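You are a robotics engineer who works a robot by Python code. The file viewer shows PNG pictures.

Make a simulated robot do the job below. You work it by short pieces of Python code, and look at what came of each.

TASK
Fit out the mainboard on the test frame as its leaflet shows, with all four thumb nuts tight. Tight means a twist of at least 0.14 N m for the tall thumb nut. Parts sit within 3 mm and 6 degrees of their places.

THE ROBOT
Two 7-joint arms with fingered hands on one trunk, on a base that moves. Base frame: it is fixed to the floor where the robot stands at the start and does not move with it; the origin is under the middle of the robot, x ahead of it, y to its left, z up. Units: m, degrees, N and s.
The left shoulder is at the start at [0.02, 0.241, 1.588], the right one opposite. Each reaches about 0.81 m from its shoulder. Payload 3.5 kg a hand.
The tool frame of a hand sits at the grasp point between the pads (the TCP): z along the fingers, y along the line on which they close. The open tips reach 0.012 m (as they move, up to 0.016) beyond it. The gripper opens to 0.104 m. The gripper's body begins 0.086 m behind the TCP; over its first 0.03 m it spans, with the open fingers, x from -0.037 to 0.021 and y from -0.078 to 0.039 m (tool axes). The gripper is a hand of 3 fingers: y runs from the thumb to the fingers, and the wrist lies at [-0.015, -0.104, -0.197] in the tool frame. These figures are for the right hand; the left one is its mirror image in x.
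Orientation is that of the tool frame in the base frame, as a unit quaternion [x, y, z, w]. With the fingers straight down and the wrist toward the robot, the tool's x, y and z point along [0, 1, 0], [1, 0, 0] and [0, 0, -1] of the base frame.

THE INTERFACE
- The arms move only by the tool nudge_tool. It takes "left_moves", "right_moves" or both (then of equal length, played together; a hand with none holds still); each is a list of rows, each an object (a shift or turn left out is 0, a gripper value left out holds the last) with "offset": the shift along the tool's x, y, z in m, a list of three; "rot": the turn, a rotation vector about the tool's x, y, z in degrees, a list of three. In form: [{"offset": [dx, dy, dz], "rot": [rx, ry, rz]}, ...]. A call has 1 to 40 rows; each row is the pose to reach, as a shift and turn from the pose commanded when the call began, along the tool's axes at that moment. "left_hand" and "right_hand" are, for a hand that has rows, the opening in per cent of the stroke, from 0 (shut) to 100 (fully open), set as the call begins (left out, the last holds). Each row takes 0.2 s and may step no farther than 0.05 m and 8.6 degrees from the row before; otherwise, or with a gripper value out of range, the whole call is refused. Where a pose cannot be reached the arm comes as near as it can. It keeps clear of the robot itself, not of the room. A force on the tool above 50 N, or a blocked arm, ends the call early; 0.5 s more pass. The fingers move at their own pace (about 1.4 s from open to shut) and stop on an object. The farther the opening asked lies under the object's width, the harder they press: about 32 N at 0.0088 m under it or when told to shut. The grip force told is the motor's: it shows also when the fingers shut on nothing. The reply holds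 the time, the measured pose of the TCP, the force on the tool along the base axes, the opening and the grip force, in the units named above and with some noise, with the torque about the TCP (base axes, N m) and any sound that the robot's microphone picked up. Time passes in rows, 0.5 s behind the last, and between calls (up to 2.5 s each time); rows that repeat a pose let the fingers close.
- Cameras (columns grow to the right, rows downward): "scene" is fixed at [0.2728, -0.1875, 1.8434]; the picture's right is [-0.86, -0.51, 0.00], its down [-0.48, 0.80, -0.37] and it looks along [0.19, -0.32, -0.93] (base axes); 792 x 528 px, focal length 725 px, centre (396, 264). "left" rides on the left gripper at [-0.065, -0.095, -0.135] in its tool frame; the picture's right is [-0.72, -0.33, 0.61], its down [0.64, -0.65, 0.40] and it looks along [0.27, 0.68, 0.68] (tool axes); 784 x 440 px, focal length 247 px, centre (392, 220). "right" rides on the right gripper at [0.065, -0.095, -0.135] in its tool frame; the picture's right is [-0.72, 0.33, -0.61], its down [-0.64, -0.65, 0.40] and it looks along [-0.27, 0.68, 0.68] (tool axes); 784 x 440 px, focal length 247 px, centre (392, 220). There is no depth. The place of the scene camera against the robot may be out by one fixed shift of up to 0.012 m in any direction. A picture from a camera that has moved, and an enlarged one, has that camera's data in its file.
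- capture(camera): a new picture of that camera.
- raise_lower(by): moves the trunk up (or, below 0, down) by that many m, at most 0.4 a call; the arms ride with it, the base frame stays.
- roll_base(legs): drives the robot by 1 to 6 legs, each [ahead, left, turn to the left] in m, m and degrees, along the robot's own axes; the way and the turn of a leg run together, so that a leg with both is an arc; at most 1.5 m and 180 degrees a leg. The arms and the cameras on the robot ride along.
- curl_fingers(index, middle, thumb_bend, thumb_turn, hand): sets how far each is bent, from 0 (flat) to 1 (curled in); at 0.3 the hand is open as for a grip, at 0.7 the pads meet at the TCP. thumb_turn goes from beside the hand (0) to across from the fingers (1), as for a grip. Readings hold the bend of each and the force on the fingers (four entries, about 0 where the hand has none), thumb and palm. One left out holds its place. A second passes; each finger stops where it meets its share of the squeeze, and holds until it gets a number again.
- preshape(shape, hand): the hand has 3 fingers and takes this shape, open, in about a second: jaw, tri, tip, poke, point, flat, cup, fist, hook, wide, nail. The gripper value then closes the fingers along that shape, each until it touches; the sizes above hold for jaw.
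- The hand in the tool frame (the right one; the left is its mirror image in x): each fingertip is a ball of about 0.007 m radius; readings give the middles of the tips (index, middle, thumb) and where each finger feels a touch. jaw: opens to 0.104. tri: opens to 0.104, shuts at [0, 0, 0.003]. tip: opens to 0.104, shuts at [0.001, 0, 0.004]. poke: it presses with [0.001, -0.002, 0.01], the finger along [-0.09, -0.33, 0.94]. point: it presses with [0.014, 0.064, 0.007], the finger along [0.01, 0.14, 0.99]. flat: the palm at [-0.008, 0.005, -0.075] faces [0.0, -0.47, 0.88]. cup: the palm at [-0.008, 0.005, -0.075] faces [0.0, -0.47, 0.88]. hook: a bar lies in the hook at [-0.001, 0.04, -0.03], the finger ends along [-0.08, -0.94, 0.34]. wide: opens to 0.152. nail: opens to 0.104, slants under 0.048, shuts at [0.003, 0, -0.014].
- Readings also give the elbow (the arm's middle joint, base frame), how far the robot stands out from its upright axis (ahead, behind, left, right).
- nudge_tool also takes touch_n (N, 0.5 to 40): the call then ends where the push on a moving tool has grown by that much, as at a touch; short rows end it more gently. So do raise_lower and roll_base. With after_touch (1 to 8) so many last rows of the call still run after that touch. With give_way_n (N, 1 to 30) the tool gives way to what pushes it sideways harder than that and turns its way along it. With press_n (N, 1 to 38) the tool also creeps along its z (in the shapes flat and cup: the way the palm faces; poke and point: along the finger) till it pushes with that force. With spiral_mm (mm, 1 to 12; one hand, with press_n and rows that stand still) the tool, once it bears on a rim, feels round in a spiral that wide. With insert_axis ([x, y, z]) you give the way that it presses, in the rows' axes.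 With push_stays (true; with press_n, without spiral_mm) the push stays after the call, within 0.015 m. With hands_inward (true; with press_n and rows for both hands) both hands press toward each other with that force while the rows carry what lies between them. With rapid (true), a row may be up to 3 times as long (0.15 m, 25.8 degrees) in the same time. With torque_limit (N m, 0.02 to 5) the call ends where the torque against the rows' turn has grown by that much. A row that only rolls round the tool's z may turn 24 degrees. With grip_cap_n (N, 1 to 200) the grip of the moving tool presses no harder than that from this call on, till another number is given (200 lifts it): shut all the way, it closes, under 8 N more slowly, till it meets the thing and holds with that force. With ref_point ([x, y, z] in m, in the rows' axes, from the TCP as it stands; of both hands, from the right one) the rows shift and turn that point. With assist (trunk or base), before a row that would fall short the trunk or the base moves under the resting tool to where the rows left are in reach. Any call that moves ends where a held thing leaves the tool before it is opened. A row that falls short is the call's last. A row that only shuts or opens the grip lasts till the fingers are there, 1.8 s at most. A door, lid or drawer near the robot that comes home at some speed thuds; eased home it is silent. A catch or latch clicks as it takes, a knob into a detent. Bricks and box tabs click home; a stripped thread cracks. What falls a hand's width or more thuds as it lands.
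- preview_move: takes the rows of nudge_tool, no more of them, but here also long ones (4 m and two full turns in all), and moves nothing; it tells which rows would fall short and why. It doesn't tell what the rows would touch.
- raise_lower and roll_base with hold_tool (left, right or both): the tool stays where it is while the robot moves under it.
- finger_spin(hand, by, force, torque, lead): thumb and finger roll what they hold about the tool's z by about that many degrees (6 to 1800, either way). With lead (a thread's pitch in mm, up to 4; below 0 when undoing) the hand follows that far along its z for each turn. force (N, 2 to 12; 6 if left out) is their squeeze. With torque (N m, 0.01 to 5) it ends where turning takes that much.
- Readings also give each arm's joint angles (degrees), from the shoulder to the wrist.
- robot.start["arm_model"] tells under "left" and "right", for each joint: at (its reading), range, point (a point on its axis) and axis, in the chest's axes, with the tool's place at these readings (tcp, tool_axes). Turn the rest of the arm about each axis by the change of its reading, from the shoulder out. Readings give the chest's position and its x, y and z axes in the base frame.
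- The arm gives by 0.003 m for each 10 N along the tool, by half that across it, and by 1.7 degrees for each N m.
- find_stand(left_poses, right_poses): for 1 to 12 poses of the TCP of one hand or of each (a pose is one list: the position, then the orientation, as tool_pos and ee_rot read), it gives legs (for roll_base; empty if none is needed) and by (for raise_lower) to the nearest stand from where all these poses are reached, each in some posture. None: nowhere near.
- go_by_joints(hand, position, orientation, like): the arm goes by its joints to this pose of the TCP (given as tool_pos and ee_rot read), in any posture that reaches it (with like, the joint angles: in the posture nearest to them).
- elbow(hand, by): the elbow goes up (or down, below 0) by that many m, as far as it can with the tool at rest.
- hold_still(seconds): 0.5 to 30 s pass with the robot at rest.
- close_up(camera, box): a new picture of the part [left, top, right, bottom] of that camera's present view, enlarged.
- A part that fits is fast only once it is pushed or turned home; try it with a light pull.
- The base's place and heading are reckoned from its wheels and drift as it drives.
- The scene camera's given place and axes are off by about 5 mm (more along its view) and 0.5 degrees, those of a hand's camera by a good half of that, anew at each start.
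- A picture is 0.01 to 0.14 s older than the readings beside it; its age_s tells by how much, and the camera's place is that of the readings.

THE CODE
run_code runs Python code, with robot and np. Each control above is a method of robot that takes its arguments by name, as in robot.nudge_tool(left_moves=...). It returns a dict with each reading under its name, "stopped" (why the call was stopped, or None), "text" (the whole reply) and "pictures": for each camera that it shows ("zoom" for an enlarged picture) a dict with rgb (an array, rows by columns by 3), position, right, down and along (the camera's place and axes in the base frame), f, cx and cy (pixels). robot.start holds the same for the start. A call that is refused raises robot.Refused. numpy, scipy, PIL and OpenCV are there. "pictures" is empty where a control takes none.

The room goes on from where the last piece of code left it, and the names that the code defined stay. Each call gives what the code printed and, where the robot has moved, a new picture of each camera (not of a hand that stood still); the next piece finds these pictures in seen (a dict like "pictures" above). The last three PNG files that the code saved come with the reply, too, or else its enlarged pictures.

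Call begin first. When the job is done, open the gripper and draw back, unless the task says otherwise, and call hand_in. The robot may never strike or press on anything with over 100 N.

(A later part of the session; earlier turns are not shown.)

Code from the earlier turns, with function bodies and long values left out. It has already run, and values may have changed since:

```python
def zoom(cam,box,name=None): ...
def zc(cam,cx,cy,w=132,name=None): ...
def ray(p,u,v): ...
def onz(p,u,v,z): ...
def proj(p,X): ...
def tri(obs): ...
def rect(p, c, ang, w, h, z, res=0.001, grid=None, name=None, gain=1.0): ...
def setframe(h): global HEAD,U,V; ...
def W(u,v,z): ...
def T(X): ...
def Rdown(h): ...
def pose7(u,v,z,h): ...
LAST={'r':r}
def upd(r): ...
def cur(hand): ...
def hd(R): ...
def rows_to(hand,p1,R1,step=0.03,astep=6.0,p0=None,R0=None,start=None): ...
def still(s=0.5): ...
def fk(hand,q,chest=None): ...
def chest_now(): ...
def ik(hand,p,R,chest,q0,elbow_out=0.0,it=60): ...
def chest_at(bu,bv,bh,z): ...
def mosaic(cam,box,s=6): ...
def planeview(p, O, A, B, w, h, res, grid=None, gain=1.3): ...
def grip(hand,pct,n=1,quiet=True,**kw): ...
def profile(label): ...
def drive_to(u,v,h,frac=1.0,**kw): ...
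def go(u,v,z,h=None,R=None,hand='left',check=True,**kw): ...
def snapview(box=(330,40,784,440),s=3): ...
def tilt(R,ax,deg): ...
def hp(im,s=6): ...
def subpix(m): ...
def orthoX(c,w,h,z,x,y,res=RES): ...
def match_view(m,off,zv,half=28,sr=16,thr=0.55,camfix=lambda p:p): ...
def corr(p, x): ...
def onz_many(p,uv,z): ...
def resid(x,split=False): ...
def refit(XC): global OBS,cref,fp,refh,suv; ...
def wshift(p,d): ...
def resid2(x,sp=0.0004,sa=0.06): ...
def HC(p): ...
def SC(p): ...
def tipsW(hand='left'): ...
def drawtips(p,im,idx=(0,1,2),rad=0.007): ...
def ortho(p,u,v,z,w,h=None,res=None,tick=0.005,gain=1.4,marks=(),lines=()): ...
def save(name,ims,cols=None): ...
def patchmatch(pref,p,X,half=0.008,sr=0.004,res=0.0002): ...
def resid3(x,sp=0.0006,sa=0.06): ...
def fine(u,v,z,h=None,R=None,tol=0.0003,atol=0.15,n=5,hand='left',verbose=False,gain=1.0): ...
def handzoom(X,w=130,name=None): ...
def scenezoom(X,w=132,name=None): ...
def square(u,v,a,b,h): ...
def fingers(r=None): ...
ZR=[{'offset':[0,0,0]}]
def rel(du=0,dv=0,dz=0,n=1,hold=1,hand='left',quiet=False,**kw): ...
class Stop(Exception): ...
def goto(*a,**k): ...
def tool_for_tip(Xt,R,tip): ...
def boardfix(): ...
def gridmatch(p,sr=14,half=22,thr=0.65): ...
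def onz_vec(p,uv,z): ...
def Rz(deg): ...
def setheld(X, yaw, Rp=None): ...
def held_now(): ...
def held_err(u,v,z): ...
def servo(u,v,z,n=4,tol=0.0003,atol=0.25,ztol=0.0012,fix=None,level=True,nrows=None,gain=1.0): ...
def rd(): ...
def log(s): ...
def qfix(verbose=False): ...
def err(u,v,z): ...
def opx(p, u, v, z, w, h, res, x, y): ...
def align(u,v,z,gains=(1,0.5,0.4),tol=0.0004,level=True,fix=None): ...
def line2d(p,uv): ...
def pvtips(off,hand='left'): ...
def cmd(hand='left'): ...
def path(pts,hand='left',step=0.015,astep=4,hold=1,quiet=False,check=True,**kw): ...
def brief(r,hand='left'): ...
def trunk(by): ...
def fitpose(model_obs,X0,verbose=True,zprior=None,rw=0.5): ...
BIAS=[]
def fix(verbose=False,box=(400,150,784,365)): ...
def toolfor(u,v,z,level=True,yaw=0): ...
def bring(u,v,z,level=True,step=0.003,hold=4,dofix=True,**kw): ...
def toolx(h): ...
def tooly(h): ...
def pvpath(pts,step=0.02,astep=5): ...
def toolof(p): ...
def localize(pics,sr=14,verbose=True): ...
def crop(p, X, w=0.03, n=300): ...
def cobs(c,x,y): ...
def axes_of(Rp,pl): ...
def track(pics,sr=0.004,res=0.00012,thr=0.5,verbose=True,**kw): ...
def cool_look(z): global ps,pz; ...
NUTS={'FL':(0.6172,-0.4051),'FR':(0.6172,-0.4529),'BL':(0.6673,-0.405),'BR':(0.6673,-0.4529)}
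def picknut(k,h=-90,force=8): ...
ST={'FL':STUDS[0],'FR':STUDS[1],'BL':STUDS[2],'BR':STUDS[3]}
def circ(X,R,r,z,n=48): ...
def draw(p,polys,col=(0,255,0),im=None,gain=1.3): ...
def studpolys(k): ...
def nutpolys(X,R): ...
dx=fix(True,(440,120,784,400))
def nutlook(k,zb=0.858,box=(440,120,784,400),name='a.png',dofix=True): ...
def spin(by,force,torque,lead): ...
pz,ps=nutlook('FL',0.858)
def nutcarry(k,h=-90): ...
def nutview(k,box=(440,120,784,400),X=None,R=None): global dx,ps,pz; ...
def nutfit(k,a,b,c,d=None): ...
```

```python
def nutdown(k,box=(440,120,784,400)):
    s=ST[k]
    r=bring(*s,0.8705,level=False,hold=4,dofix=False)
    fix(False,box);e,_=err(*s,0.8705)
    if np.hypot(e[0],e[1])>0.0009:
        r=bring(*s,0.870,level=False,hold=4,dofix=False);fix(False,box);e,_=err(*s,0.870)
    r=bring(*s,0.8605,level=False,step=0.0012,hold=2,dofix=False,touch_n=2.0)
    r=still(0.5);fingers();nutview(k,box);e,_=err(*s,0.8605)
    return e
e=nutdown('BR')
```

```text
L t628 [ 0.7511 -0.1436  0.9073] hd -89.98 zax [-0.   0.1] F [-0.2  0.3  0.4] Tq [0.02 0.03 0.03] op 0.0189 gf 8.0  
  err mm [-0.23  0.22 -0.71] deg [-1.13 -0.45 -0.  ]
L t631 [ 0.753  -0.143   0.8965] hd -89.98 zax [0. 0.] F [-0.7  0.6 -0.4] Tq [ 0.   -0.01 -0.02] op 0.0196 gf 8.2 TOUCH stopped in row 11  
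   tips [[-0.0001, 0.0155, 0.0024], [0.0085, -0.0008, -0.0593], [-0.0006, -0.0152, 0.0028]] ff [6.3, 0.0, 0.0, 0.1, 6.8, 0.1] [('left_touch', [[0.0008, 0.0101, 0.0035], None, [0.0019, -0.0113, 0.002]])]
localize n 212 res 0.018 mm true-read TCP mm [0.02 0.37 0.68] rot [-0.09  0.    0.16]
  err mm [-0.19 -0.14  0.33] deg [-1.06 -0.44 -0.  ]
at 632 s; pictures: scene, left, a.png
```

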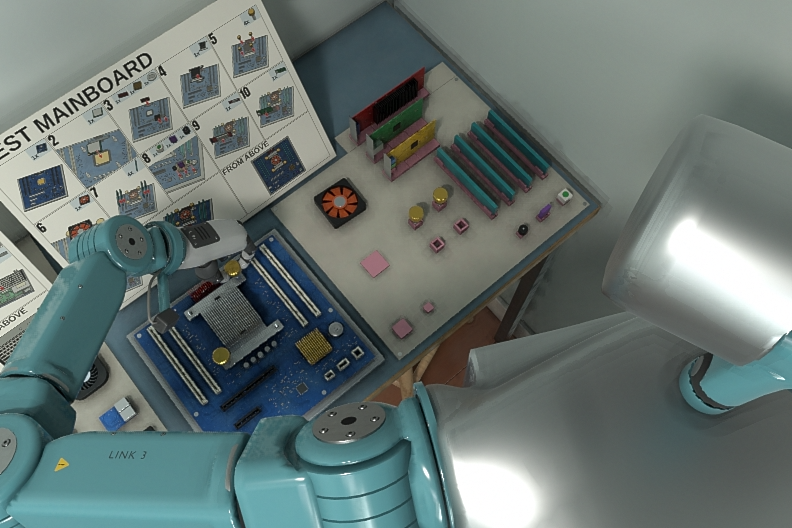

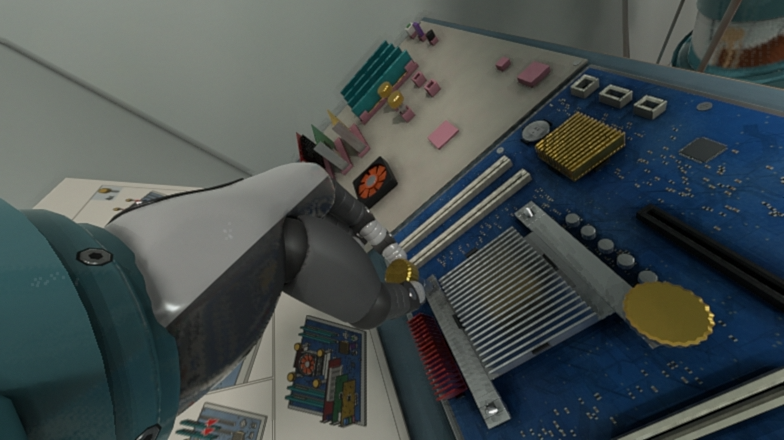

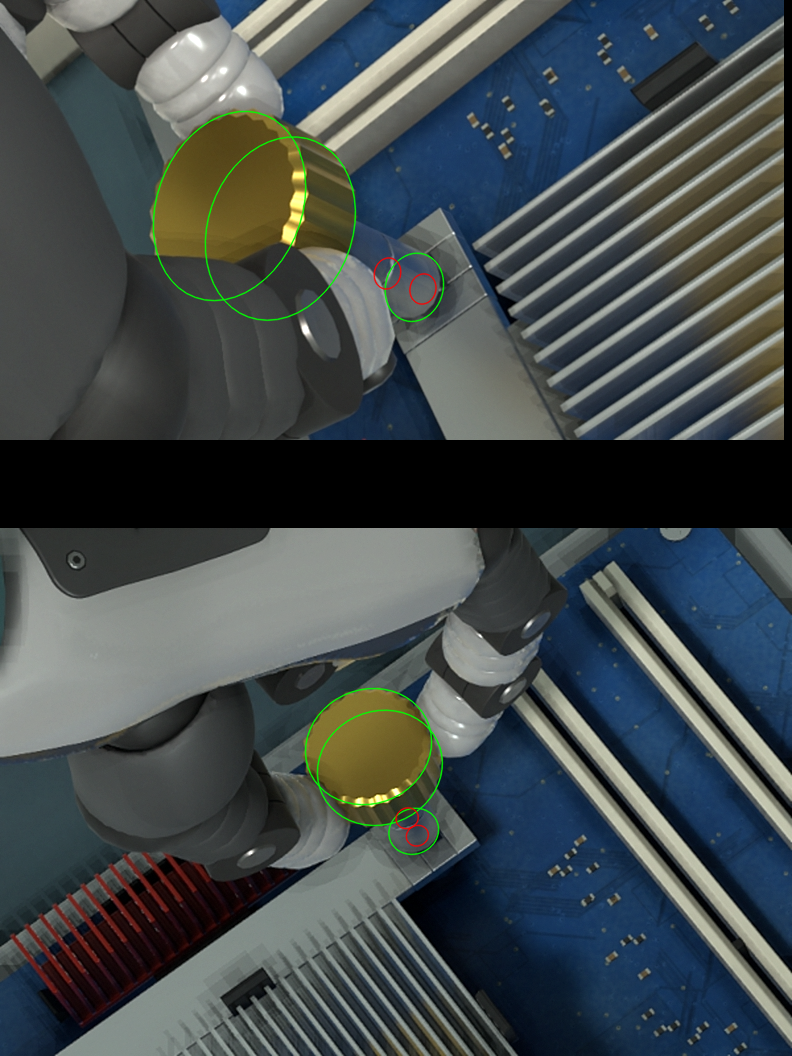

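```python
def nutrun(k,box=(440,120,784,400)):
    s=ST[k]
    r=upd(robot.nudge_tool(left_moves=ZR*6,press_n=2.5));brief(r)
    r=grip('left',27,n=4)
    b=T(np.mean(BIAS,0)[:3])
    r=path([(s[0]-b[0],s[1]-0.0005-b[1],0.8985-b[2],-90,0.002)],hold=3)
    fix(False,box);print('TCP',T(LAST['true'][0]))
    r=spin(1300,6,0.05,0.8)
    return r
r=nutrun('BR')
pz,ps=nutlook('BR',0.858)
```

```text
L t633 [ 0.7531 -0.1429  0.8962] hd -89.98 zax [0. 0.] F [-1.5 -0.4  0.7] Tq [-0.03 -0.02 -0.03] op 0.0201 gf 7.8  
L t636 [ 0.7533 -0.144   0.8961] hd -89.98 zax [-0.   0.1] F [-0.2 -1.   0.2] Tq [0.01 0.   0.02] op 0.0288 gf 0.1  
TCP [ 0.7545 -0.1432  0.8973]
L t692 [ 0.753  -0.1434  0.8934] hd -89.98 zax [-0.   0.1] F [0.2 0.3 0.1] Tq [-0.01 -0.01 -0.02] op 0.0233 gf 0.1 the twist at the wrist rose to the torque asked for ['fingers rolled: 1031.0', 'strokes: 27', 'stopped: the twist at the wrist rose to the torque asked for']
TCP true [ 0.7543 -0.1432  0.8953]
at 692 s; pictures: scene, left, a.png
```

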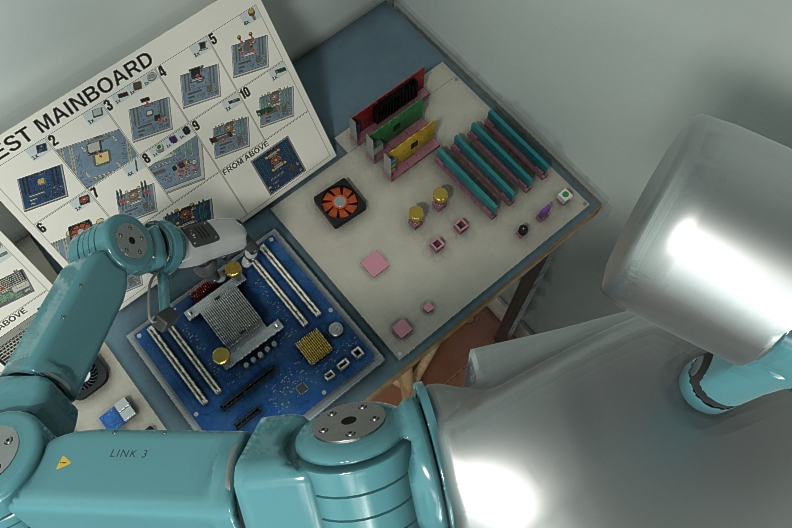

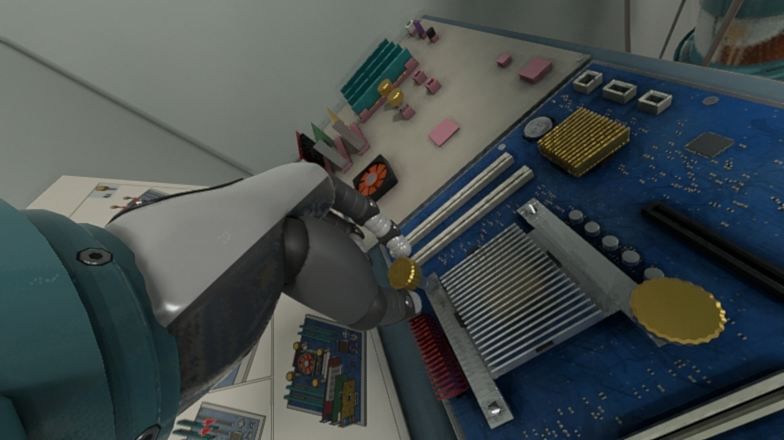

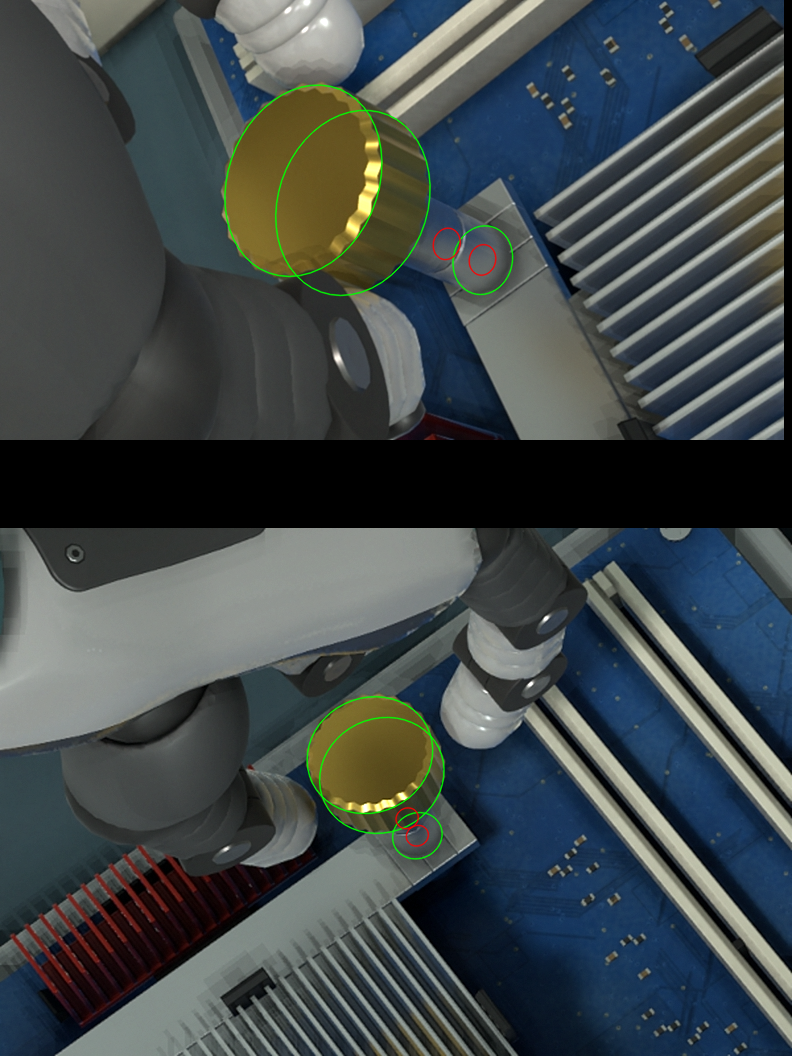

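```python
def nutleave():
    r=grip('left',33,n=4);p=T(cmd()[0])
    r=path([(p[0],p[1],0.915,-90,0.005),(p[0],p[1],0.942,-90,0.01)],hold=1)
nutleave()
def picknut(k,h=-90,force=8):
    c=np.array(NUTS[k])+0.0012*tooly(h)
    if LAST['r']['left_shape']!='tip': upd(robot.preshape(shape='tip',hand='left'))
    grip('left',31,n=4)
    r=path([(*c,0.935,h,0.025),(*c,0.885,h,0.012)],hold=1)
    r=path([(*c,0.8628,h,0.004)],hold=3,touch_n=2.5);assert not r['stopped']
    r=upd(robot.nudge_tool(left_moves=ZR*7,left_hand=0,grip_cap_n=force));brief(r);fingers()
    r=rel(dz=0.02,n=6,hold=2);fingers()
    return HC(zoom('left',[345,225,495,325],'a.png'))
p=picknut('BL')
```

```text
L t695 [ 0.7516 -0.141   0.9413] hd -89.98 zax [-0.   0.1] F [0.1 0.  0.5] Tq [ 0.03 -0.01  0.01] op 0.032 gf 0.1  
L t700 [ 0.6682 -0.4059  0.8842] hd -89.98 zax [-0.   0.1] F [ 0.1 -0.4 -0.1] Tq [-0.01 -0.    0.01] op 0.032 gf 0.0  
L t702 [ 0.6684 -0.4055  0.8621] hd -89.98 zax [-0.   0.1] F [ 0.3 -0.1  0.4] Tq [ 0.01  0.03 -0.01] op 0.032 gf 0.0  
L t704 [ 0.6684 -0.4052  0.862 ] hd -89.98 zax [-0.   0.1] F [ 0.9  0.3 -0.5] Tq [0. 0. 0.] op 0.0158 gf 8.4  
   tips [[-0.0001, 0.0165, 0.0041], [0.0089, -0.0032, -0.0577], [0.0003, -0.0162, 0.0032]] ff [7.8, 0.0, 0.0, 0.0, 8.6, 0.0] [('left_touch', [[0.001, 0.0117, 0.0045], None, [0.0009, -0.0096, 0.0039]])]
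L t706 [ 0.6681 -0.4066  0.8838] hd -89.98 zax [-0.   0.1] F [ 0.3  0.2 -1. ] Tq [-0.02 -0.02 -0.02] op 0.0157 gf 3.5  
   tips [[-0.0019, 0.0169, 0.004], [0.0087, -0.0034, -0.0546], [0.0001, -0.0168, 0.0037]] ff [4.1, 0.0, 0.0, 0.0, 4.2, 0.0] [('left_touch', [[0.001, 0.0119, 0.0039], None, [0.0009, -0.0093, 0.0034]])]
at 706 s; pictures: scene, left, a.png
```

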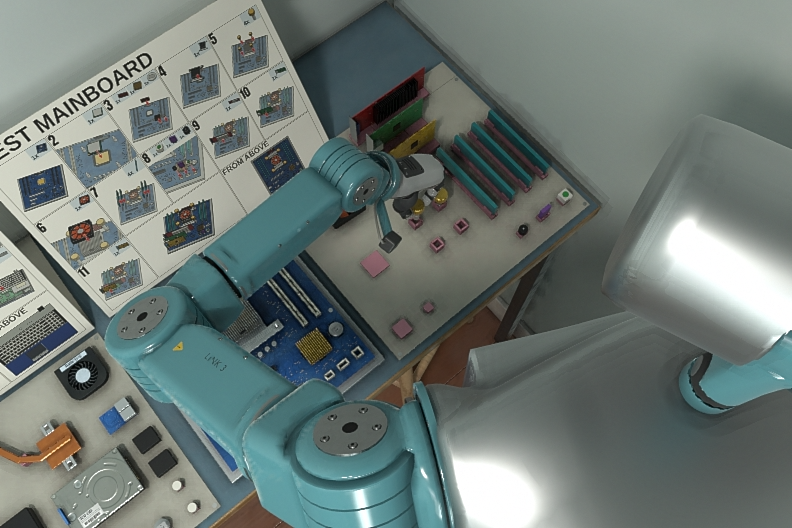

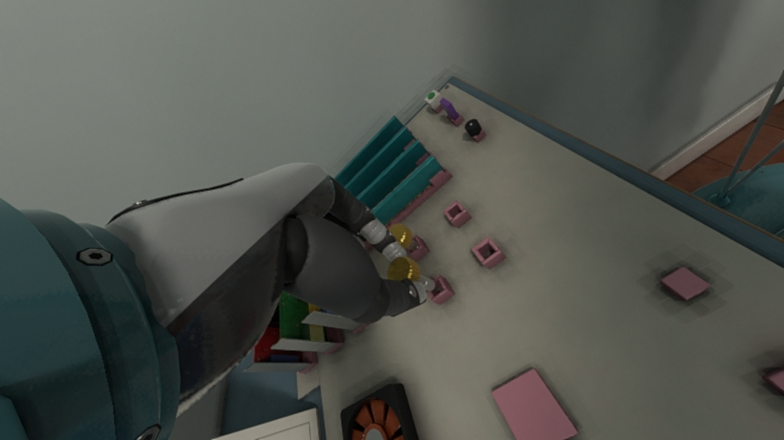

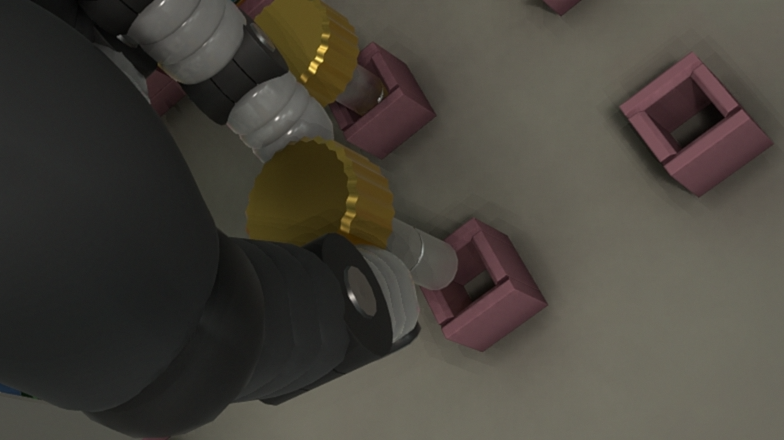

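```python
nutcarry('FR');nutview('FR')
```

```text
L t712 [ 0.6623 -0.143   0.9115] hd -89.98 zax [-0.   0.1] F [-0.3  0.4 -0.6] Tq [ 0.04 -0.02 -0.05] op 0.0156 gf 3.8  
   tips [[-0.0005, 0.0178, 0.0037], [0.0087, -0.0034, -0.0546], [-0.0004, -0.0144, 0.0029]] ff [4.2, 0.0, 0.1, 0.1, 4.3, 0.0] [('left_touch', [[0.0008, 0.0131, 0.0038], None, [0.0005, -0.0085, 0.0041]])]
localize n 213 res 0.021 mm true-read TCP mm [ 0.1  -0.1   0.66] rot [ 0.02 -0.06  0.03]
at 712 s; pictures: scene, left, a.png
```

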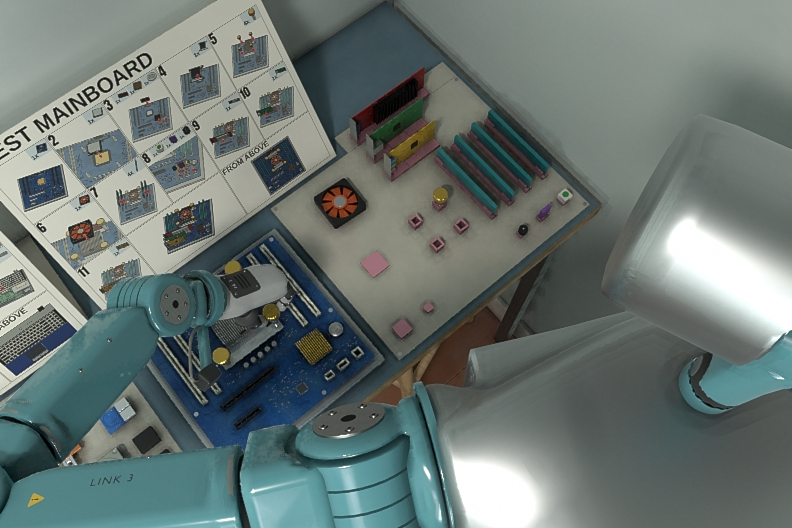

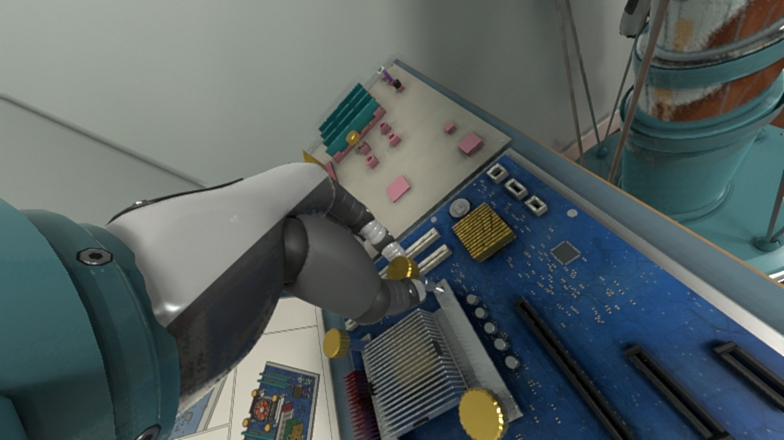

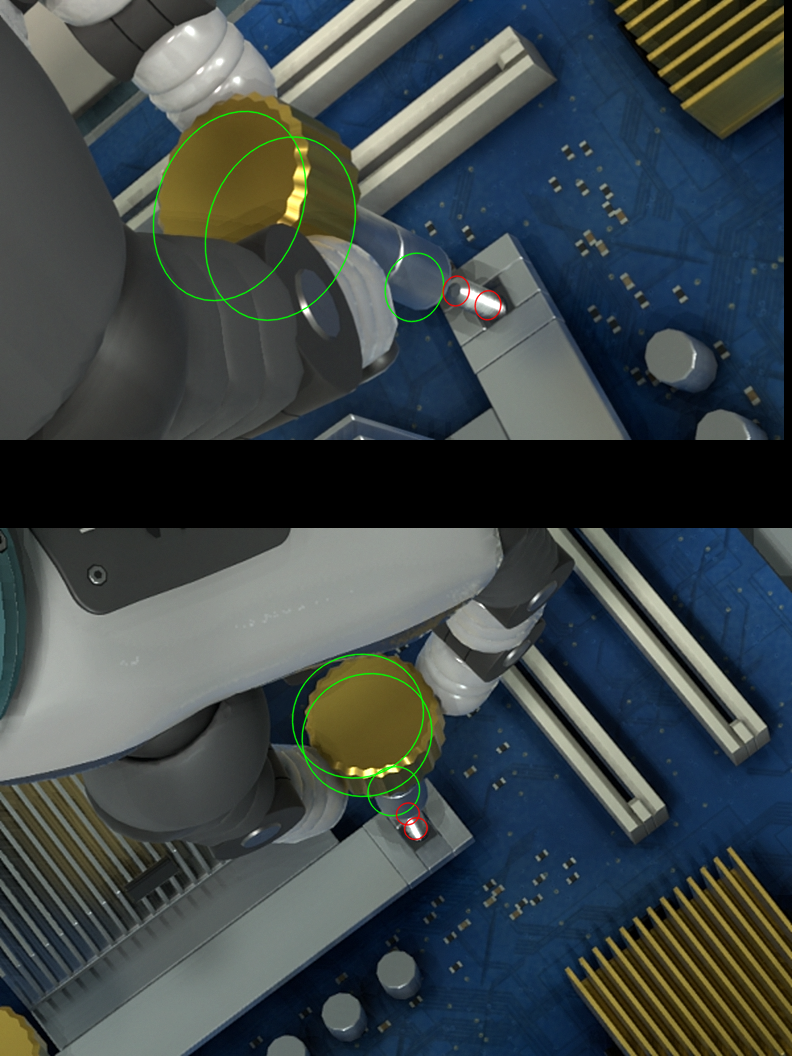

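```python
nutfit('FR',(233,186),(371,190),(421,275))
```

```text
pose [ 0.6626 -0.1437  0.8748] rot(u,v,z) deg [ 2.    0.48 -0.  ] res mm [0.05 0.05 0.  ]
at 712 s; pictures: a.png
```

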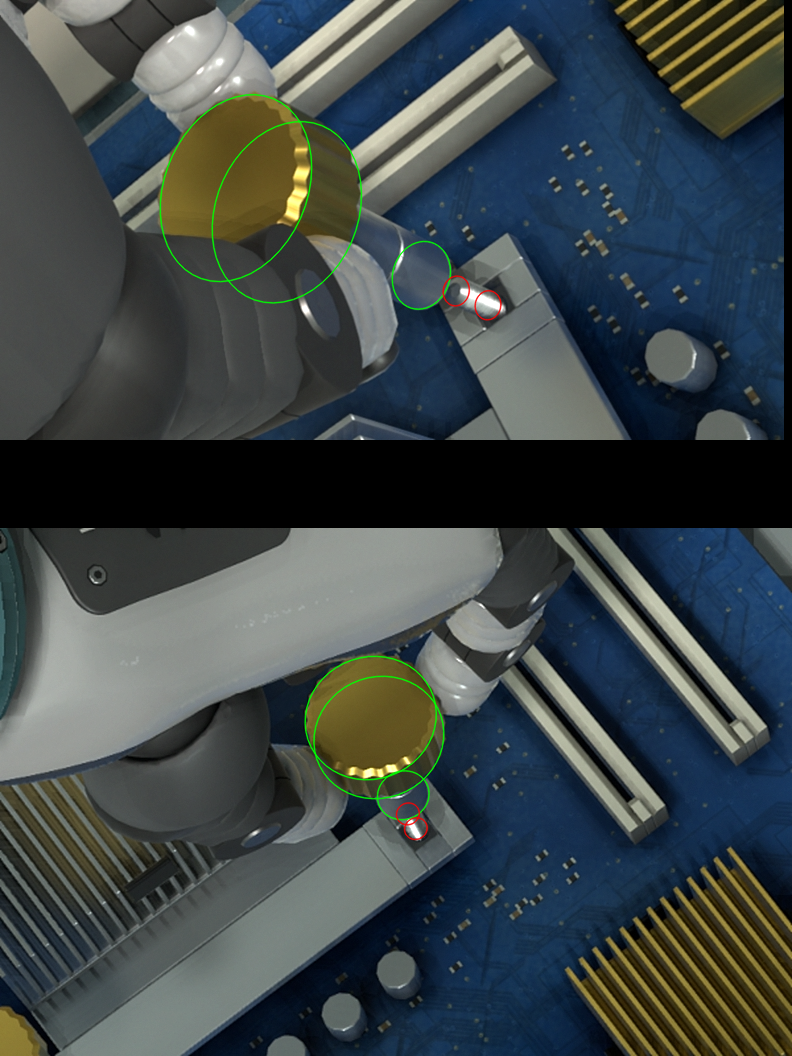

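```python
e=nutdown('FR')
```

```text
L t714 [ 0.6609 -0.1425  0.9082] hd -89.98 zax [-0.   0.1] F [ 1.   0.2 -0.1] Tq [ 0.   -0.03 -0.01] op 0.0157 gf 3.4  
  err mm [ 0.26 -0.24 -0.22] deg [-2.   -0.49 -0.01]
L t716 [ 0.6602 -0.1417  0.8968] hd -89.98 zax [0. 0.] F [-0.9 -0.6  0.3] Tq [-0.03 -0.03 -0.03] op 0.0155 gf 3.7  
   tips [[0.0, 0.0165, 0.0042], [0.0087, -0.0034, -0.0546], [0.0004, -0.0159, 0.0028]] ff [5.0, 0.0, 0.1, 0.0, 3.8, 0.0] [('left_touch', [[0.0009, 0.0119, 0.0045], None, [0.0007, -0.0109, 0.0028]])]
localize n 211 res 0.022 mm true-read TCP mm [ 0.25 -0.17 -1.03] rot [-0.02  0.02  0.03]
  err mm [ 0.25 -0.31 -0.39] deg [-1.95 -0.49  0.05]
at 717 s; pictures: scene, left, a.png
```

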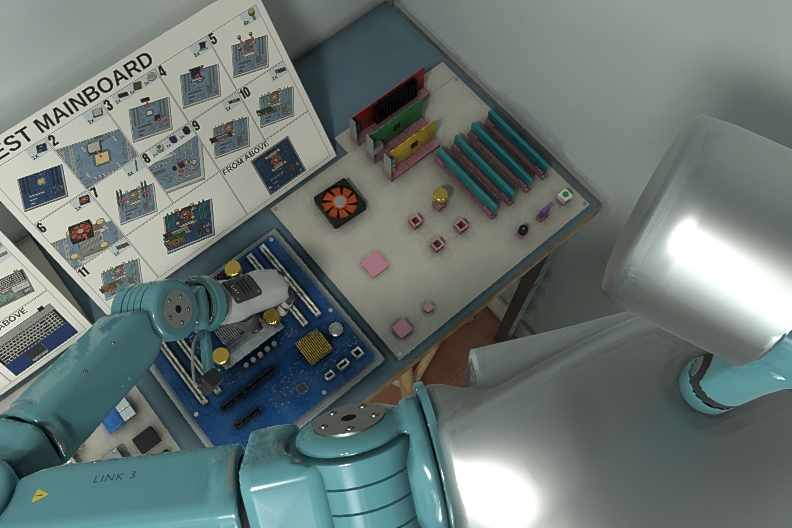

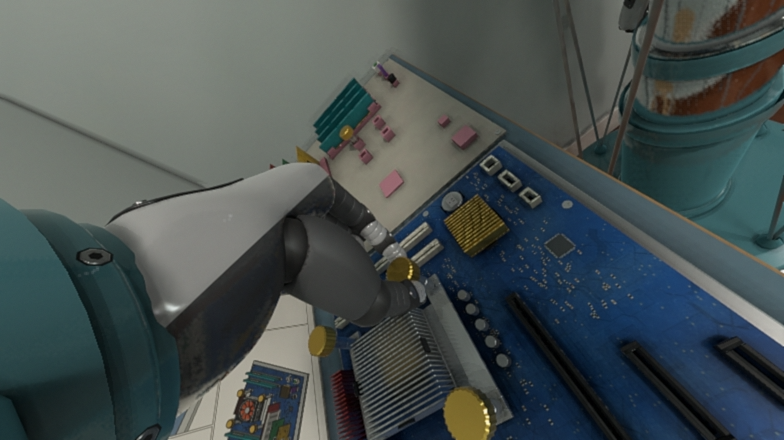

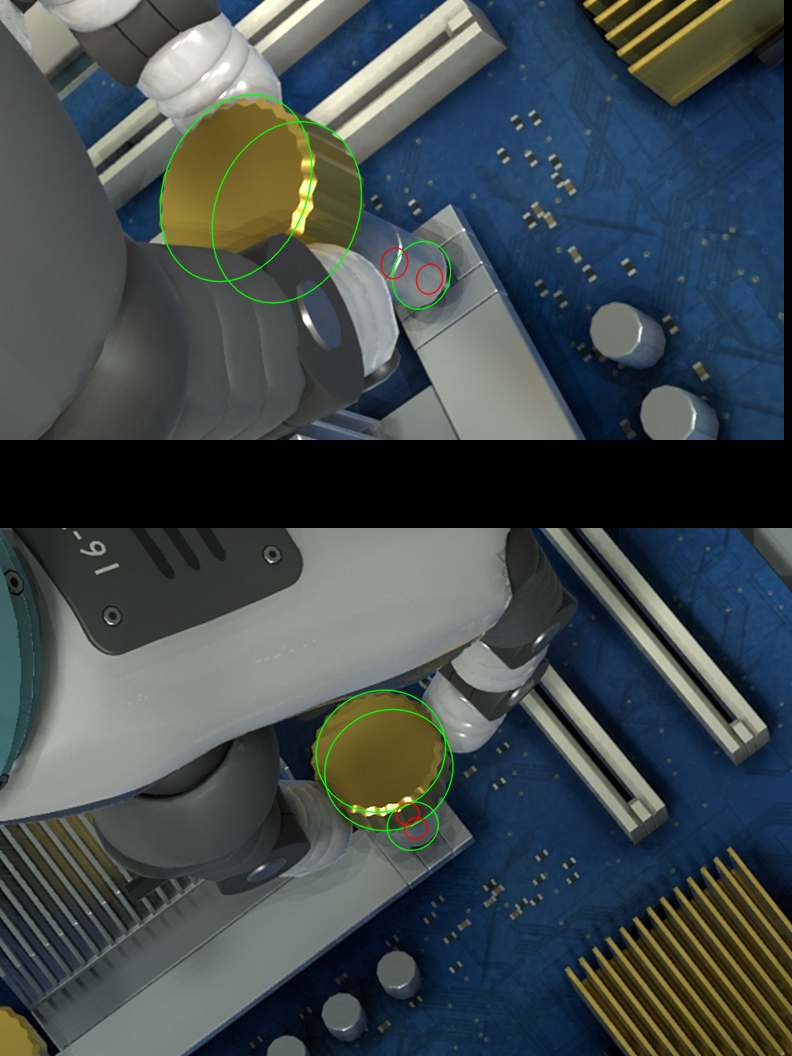

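```python
r=nutrun('FR')
pz,ps=nutlook('FR',0.858)
```

```text
L t718 [ 0.66   -0.1416  0.8965] hd -89.98 zax [0. 0.] F [-0.8  0.4  2.4] Tq [-0.03  0.01 -0.03] op 0.0144 gf 5.4  
L t721 [ 0.6618 -0.1444  0.8981] hd -89.98 zax [-0.   0.1] F [ 0.1 -0.3 -0.3] Tq [-0.01  0.02 -0.03] op 0.0271 gf 0.1  
TCP [ 0.6627 -0.1437  0.8982]
L t777 [ 0.6632 -0.1426  0.8954] hd -89.98 zax [-0.   0.1] F [-0.1 -0.4 -0.1] Tq [-0.01  0.01  0.02] op 0.0237 gf 0.0 the twist at the wrist rose to the torque asked for ['fingers rolled: 1082.0', 'strokes: 27', 'stopped: the twist at the wrist rose to the torque asked for']
TCP true [ 0.6628 -0.1437  0.896 ]
at 777 s; pictures: scene, left, a.png
```

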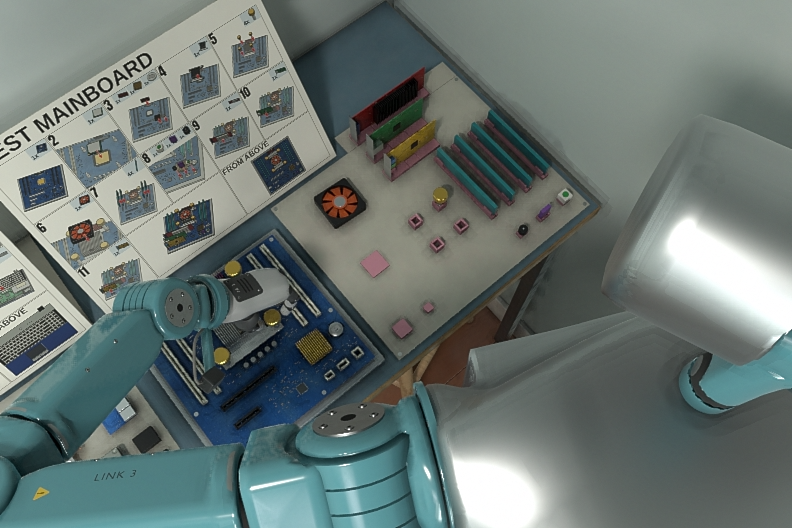

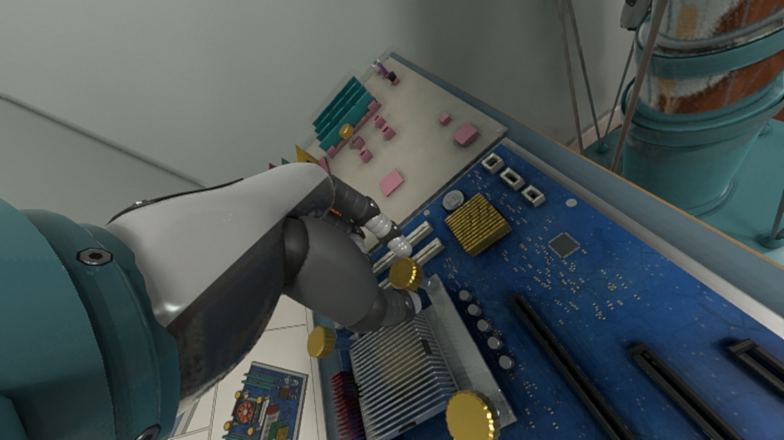

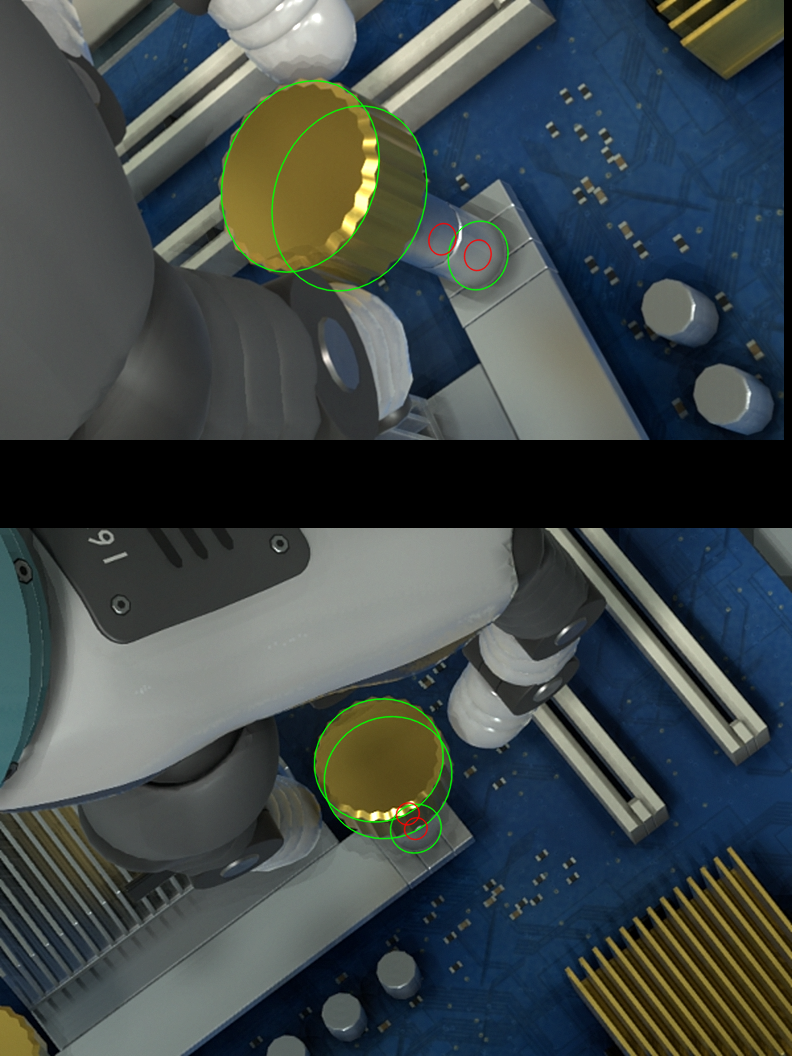

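```python
nutleave()
p=picknut('BR')
assert LAST['r']['left_finger forces'][0]>2
def nutcarry(k,h=-90):
    s=ST[k];p=T(cur('left')[0])
    r=path([(p[0],p[1],0.955,h,0.014),(s[0],s[1]-0.0005,0.955,h,0.02),(s[0],s[1]-0.0005,0.912,h,0.007)],hold=4);fingers()
    BIAS.clear()
nutcarry('BL');nutview('BL')
```

```text
L t780 [ 0.6615 -0.142   0.9424] hd -89.98 zax [-0.   0.1] F [-0.2  0.   0.2] Tq [-0.   -0.02  0.01] op 0.0318 gf 0.1  
L t785 [ 0.6695 -0.4555  0.8846] hd -89.98 zax [-0.   0.1] F [ 0.8  0.2 -0.6] Tq [ 0.03 -0.01  0.  ] op 0.0311 gf 0.1  
L t787 [ 0.6675 -0.4537  0.8627] hd -89.98 zax [-0.   0.1] F [ 0.5  0.8 -0.4] Tq [ 0.    0.02 -0.02] op 0.0311 gf 0.1  
L t789 [ 0.6675 -0.4537  0.8626] hd -89.98 zax [-0.   0.1] F [ 0.3 -0.4  0.8] Tq [-0.02 -0.01 -0.01] op 0.0155 gf 4.5  
   tips [[-0.0007, 0.0148, 0.0037], [0.0081, -0.0035, -0.0543], [-0.0004, -0.0184, 0.0031]] ff [3.9, 0.1, 0.0, 0.1, 4.0, 0.0] [('left_touch', [[-0.0011, 0.0094, 0.0049], None, [-0.0015, -0.0135, 0.0037]])]
L t791 [ 0.6677 -0.4542  0.8832] hd -89.98 zax [-0.   0.1] F [ 0.3  0.3 -0.5] Tq [0.02 0.01 0.  ] op 0.0155 gf 3.7  
   tips [[-0.0015, 0.0145, 0.0056], [0.0081, -0.0035, -0.0543], [-0.0004, -0.0184, 0.0031]] ff [3.7, 0.0, 0.0, 0.0, 3.9, 0.0] [('left_touch', [[-0.0012, 0.0094, 0.0053], None, [-0.0007, -0.0128, 0.0037]])]
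L t799 [ 0.7549 -0.0609  0.9098] hd -89.98 zax [-0.   0.1] F [-0.3  0.2 -0.5] Tq [-0.03  0.02  0.01] op 0.0154 gf 3.6  
   tips [[-0.0013, 0.0138, 0.0041], [0.0081, -0.0035, -0.0543], [-0.0004, -0.0184, 0.0031]] ff [3.9, 0.0, 0.1, 0.0, 3.8, 0.1] [('left_touch', [[-0.0006, 0.009, 0.0039], None, [-0.0005, -0.0127, 0.003]])]
localize n 229 res 0.036 mm true-read TCP mm [-0.1   0.33 -0.08] rot [-0.06 -0.01  0.12]
at 799 s; pictures: scene, left, a.png
```

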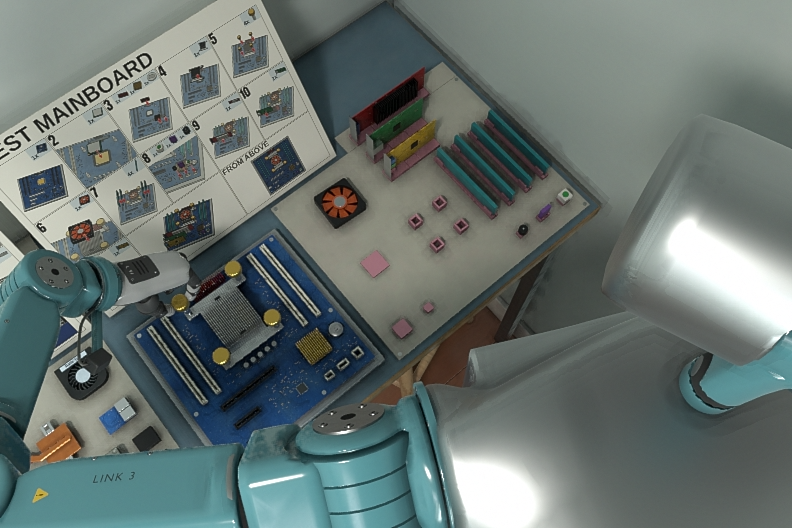

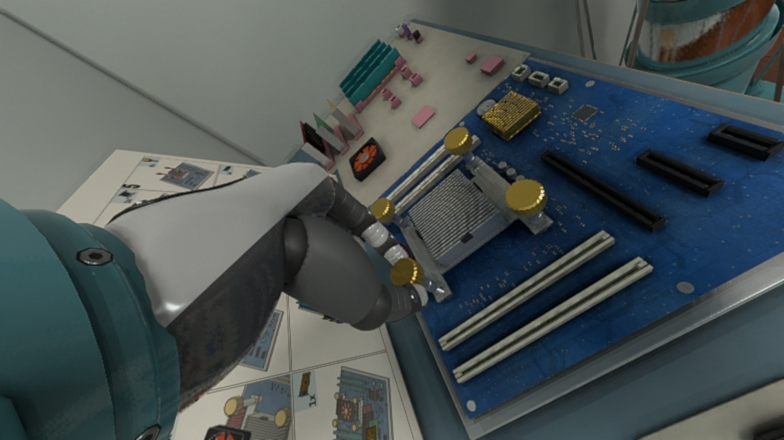

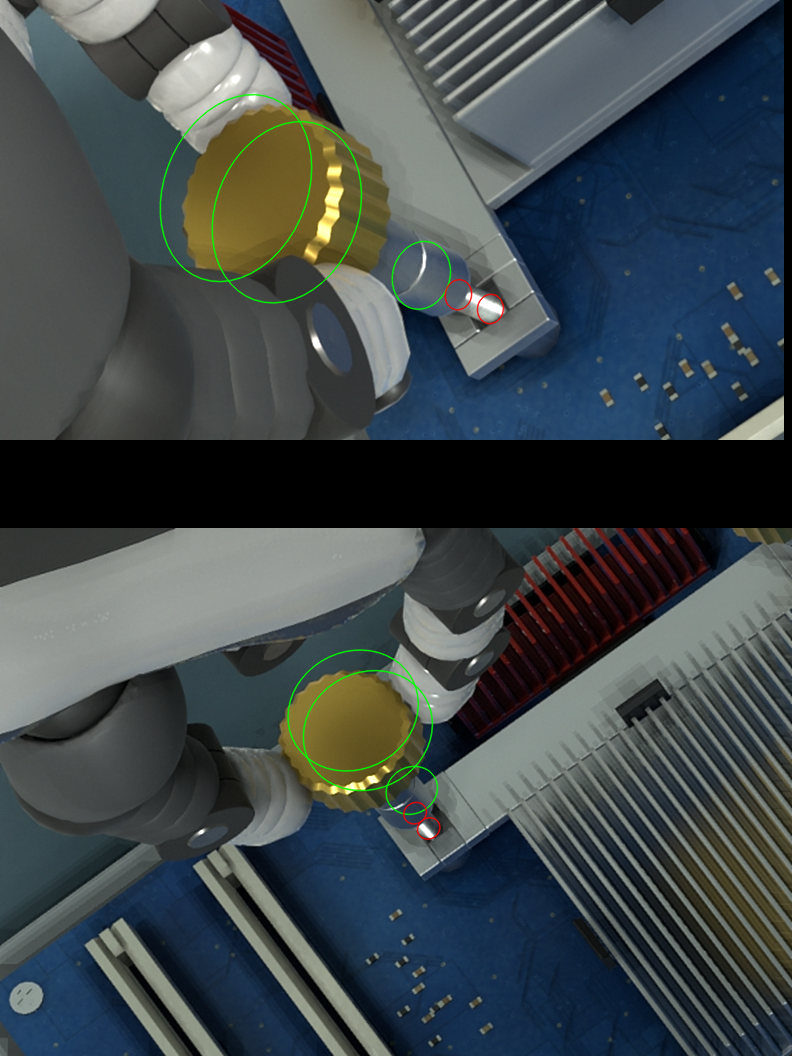

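```python
nutfit('BL',(262,199),(344,203),(439,283))
```

```text
pose [ 0.7536 -0.0588  0.873 ] rot(u,v,z) deg [ 0.27 -0.33 -0.  ] res mm [0.23 0.22 0.  ]
at 799 s; pictures: a.png
```

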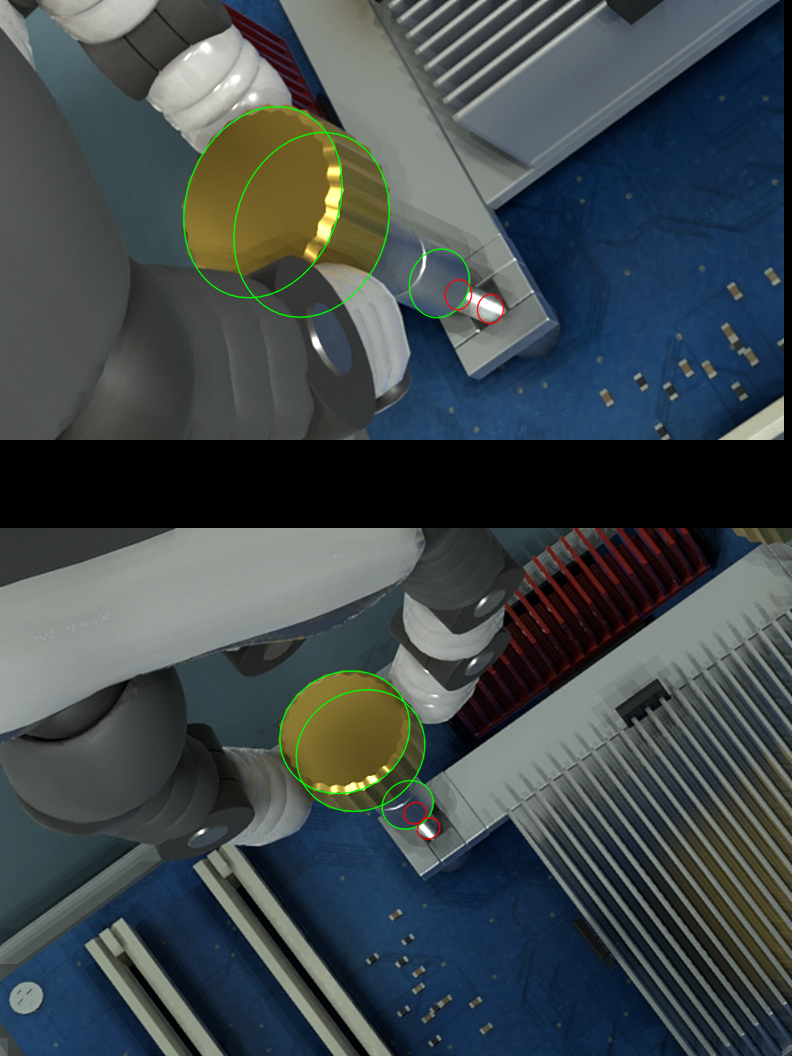

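```python
e=nutdown('BL')
assert abs(e[2])<0.0015
r=nutrun('BL')
pz,ps=nutlook('BL',0.858,name='b.png')
```

```text
L t800 [ 0.7546 -0.0607  0.9085] hd -89.98 zax [-0.   0.1] F [-0.   0.3 -0.6] Tq [-0.   -0.02 -0.03] op 0.0154 gf 3.2  
  err mm [-0.26 -0.68 -0.13] deg [-0.25  0.26  0.02]
L t802 [ 0.7541 -0.0598  0.8987] hd -89.98 zax [-0.   0.1] F [ 0.8 -0.5 -1.6] Tq [0.01 0.01 0.  ] op 0.0144 gf 3.7 TOUCH stopped in row 11  
   tips [[-0.0011, 0.013, 0.0054], [0.0081, -0.0035, -0.0543], [-0.0011, -0.0183, 0.0032]] ff [4.2, 0.0, 0.1, 0.1, 3.7, 0.0] [('left_touch', [[-0.0013, 0.01, 0.0046], None, [-0.002, -0.0115, 0.0036]])]
localize n 187 res 0.026 mm true-read TCP mm [ 0.12  1.36 -0.23] rot [-0.04  0.09  0.03]
  err mm [-0.56 -0.25 -0.45] deg [-0.26  0.3   0.01]
L t805 [ 0.7551 -0.0612  0.897 ] hd -89.98 zax [-0.   0.1] F [-0.6  0.8  2.6] Tq [-0.05 -0.02 -0.01] op 0.0165 gf 4.6  
L t808 [ 0.7535 -0.0596  0.8974] hd -89.98 zax [-0.   0.1] F [-0.6 -0.1  0.1] Tq [ 0.01 -0.02  0.03] op 0.0278 gf 0.0  
TCP [ 0.7536 -0.0587  0.8985]
L t862 [ 0.7521 -0.0592  0.8955] hd -89.98 zax [-0.   0.1] F [ 0.1  0.6 -1.1] Tq [-0.01  0.01  0.02] op 0.021 gf 0.1 the twist at the wrist rose to the torque asked for ['fingers rolled: 1034.0', 'strokes: 26', 'stopped: the twist at the wrist rose to the torque asked for']
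TCP true [ 0.7535 -0.0592  0.8965]
at 862 s; pictures: scene, left, a.png, b.png
```

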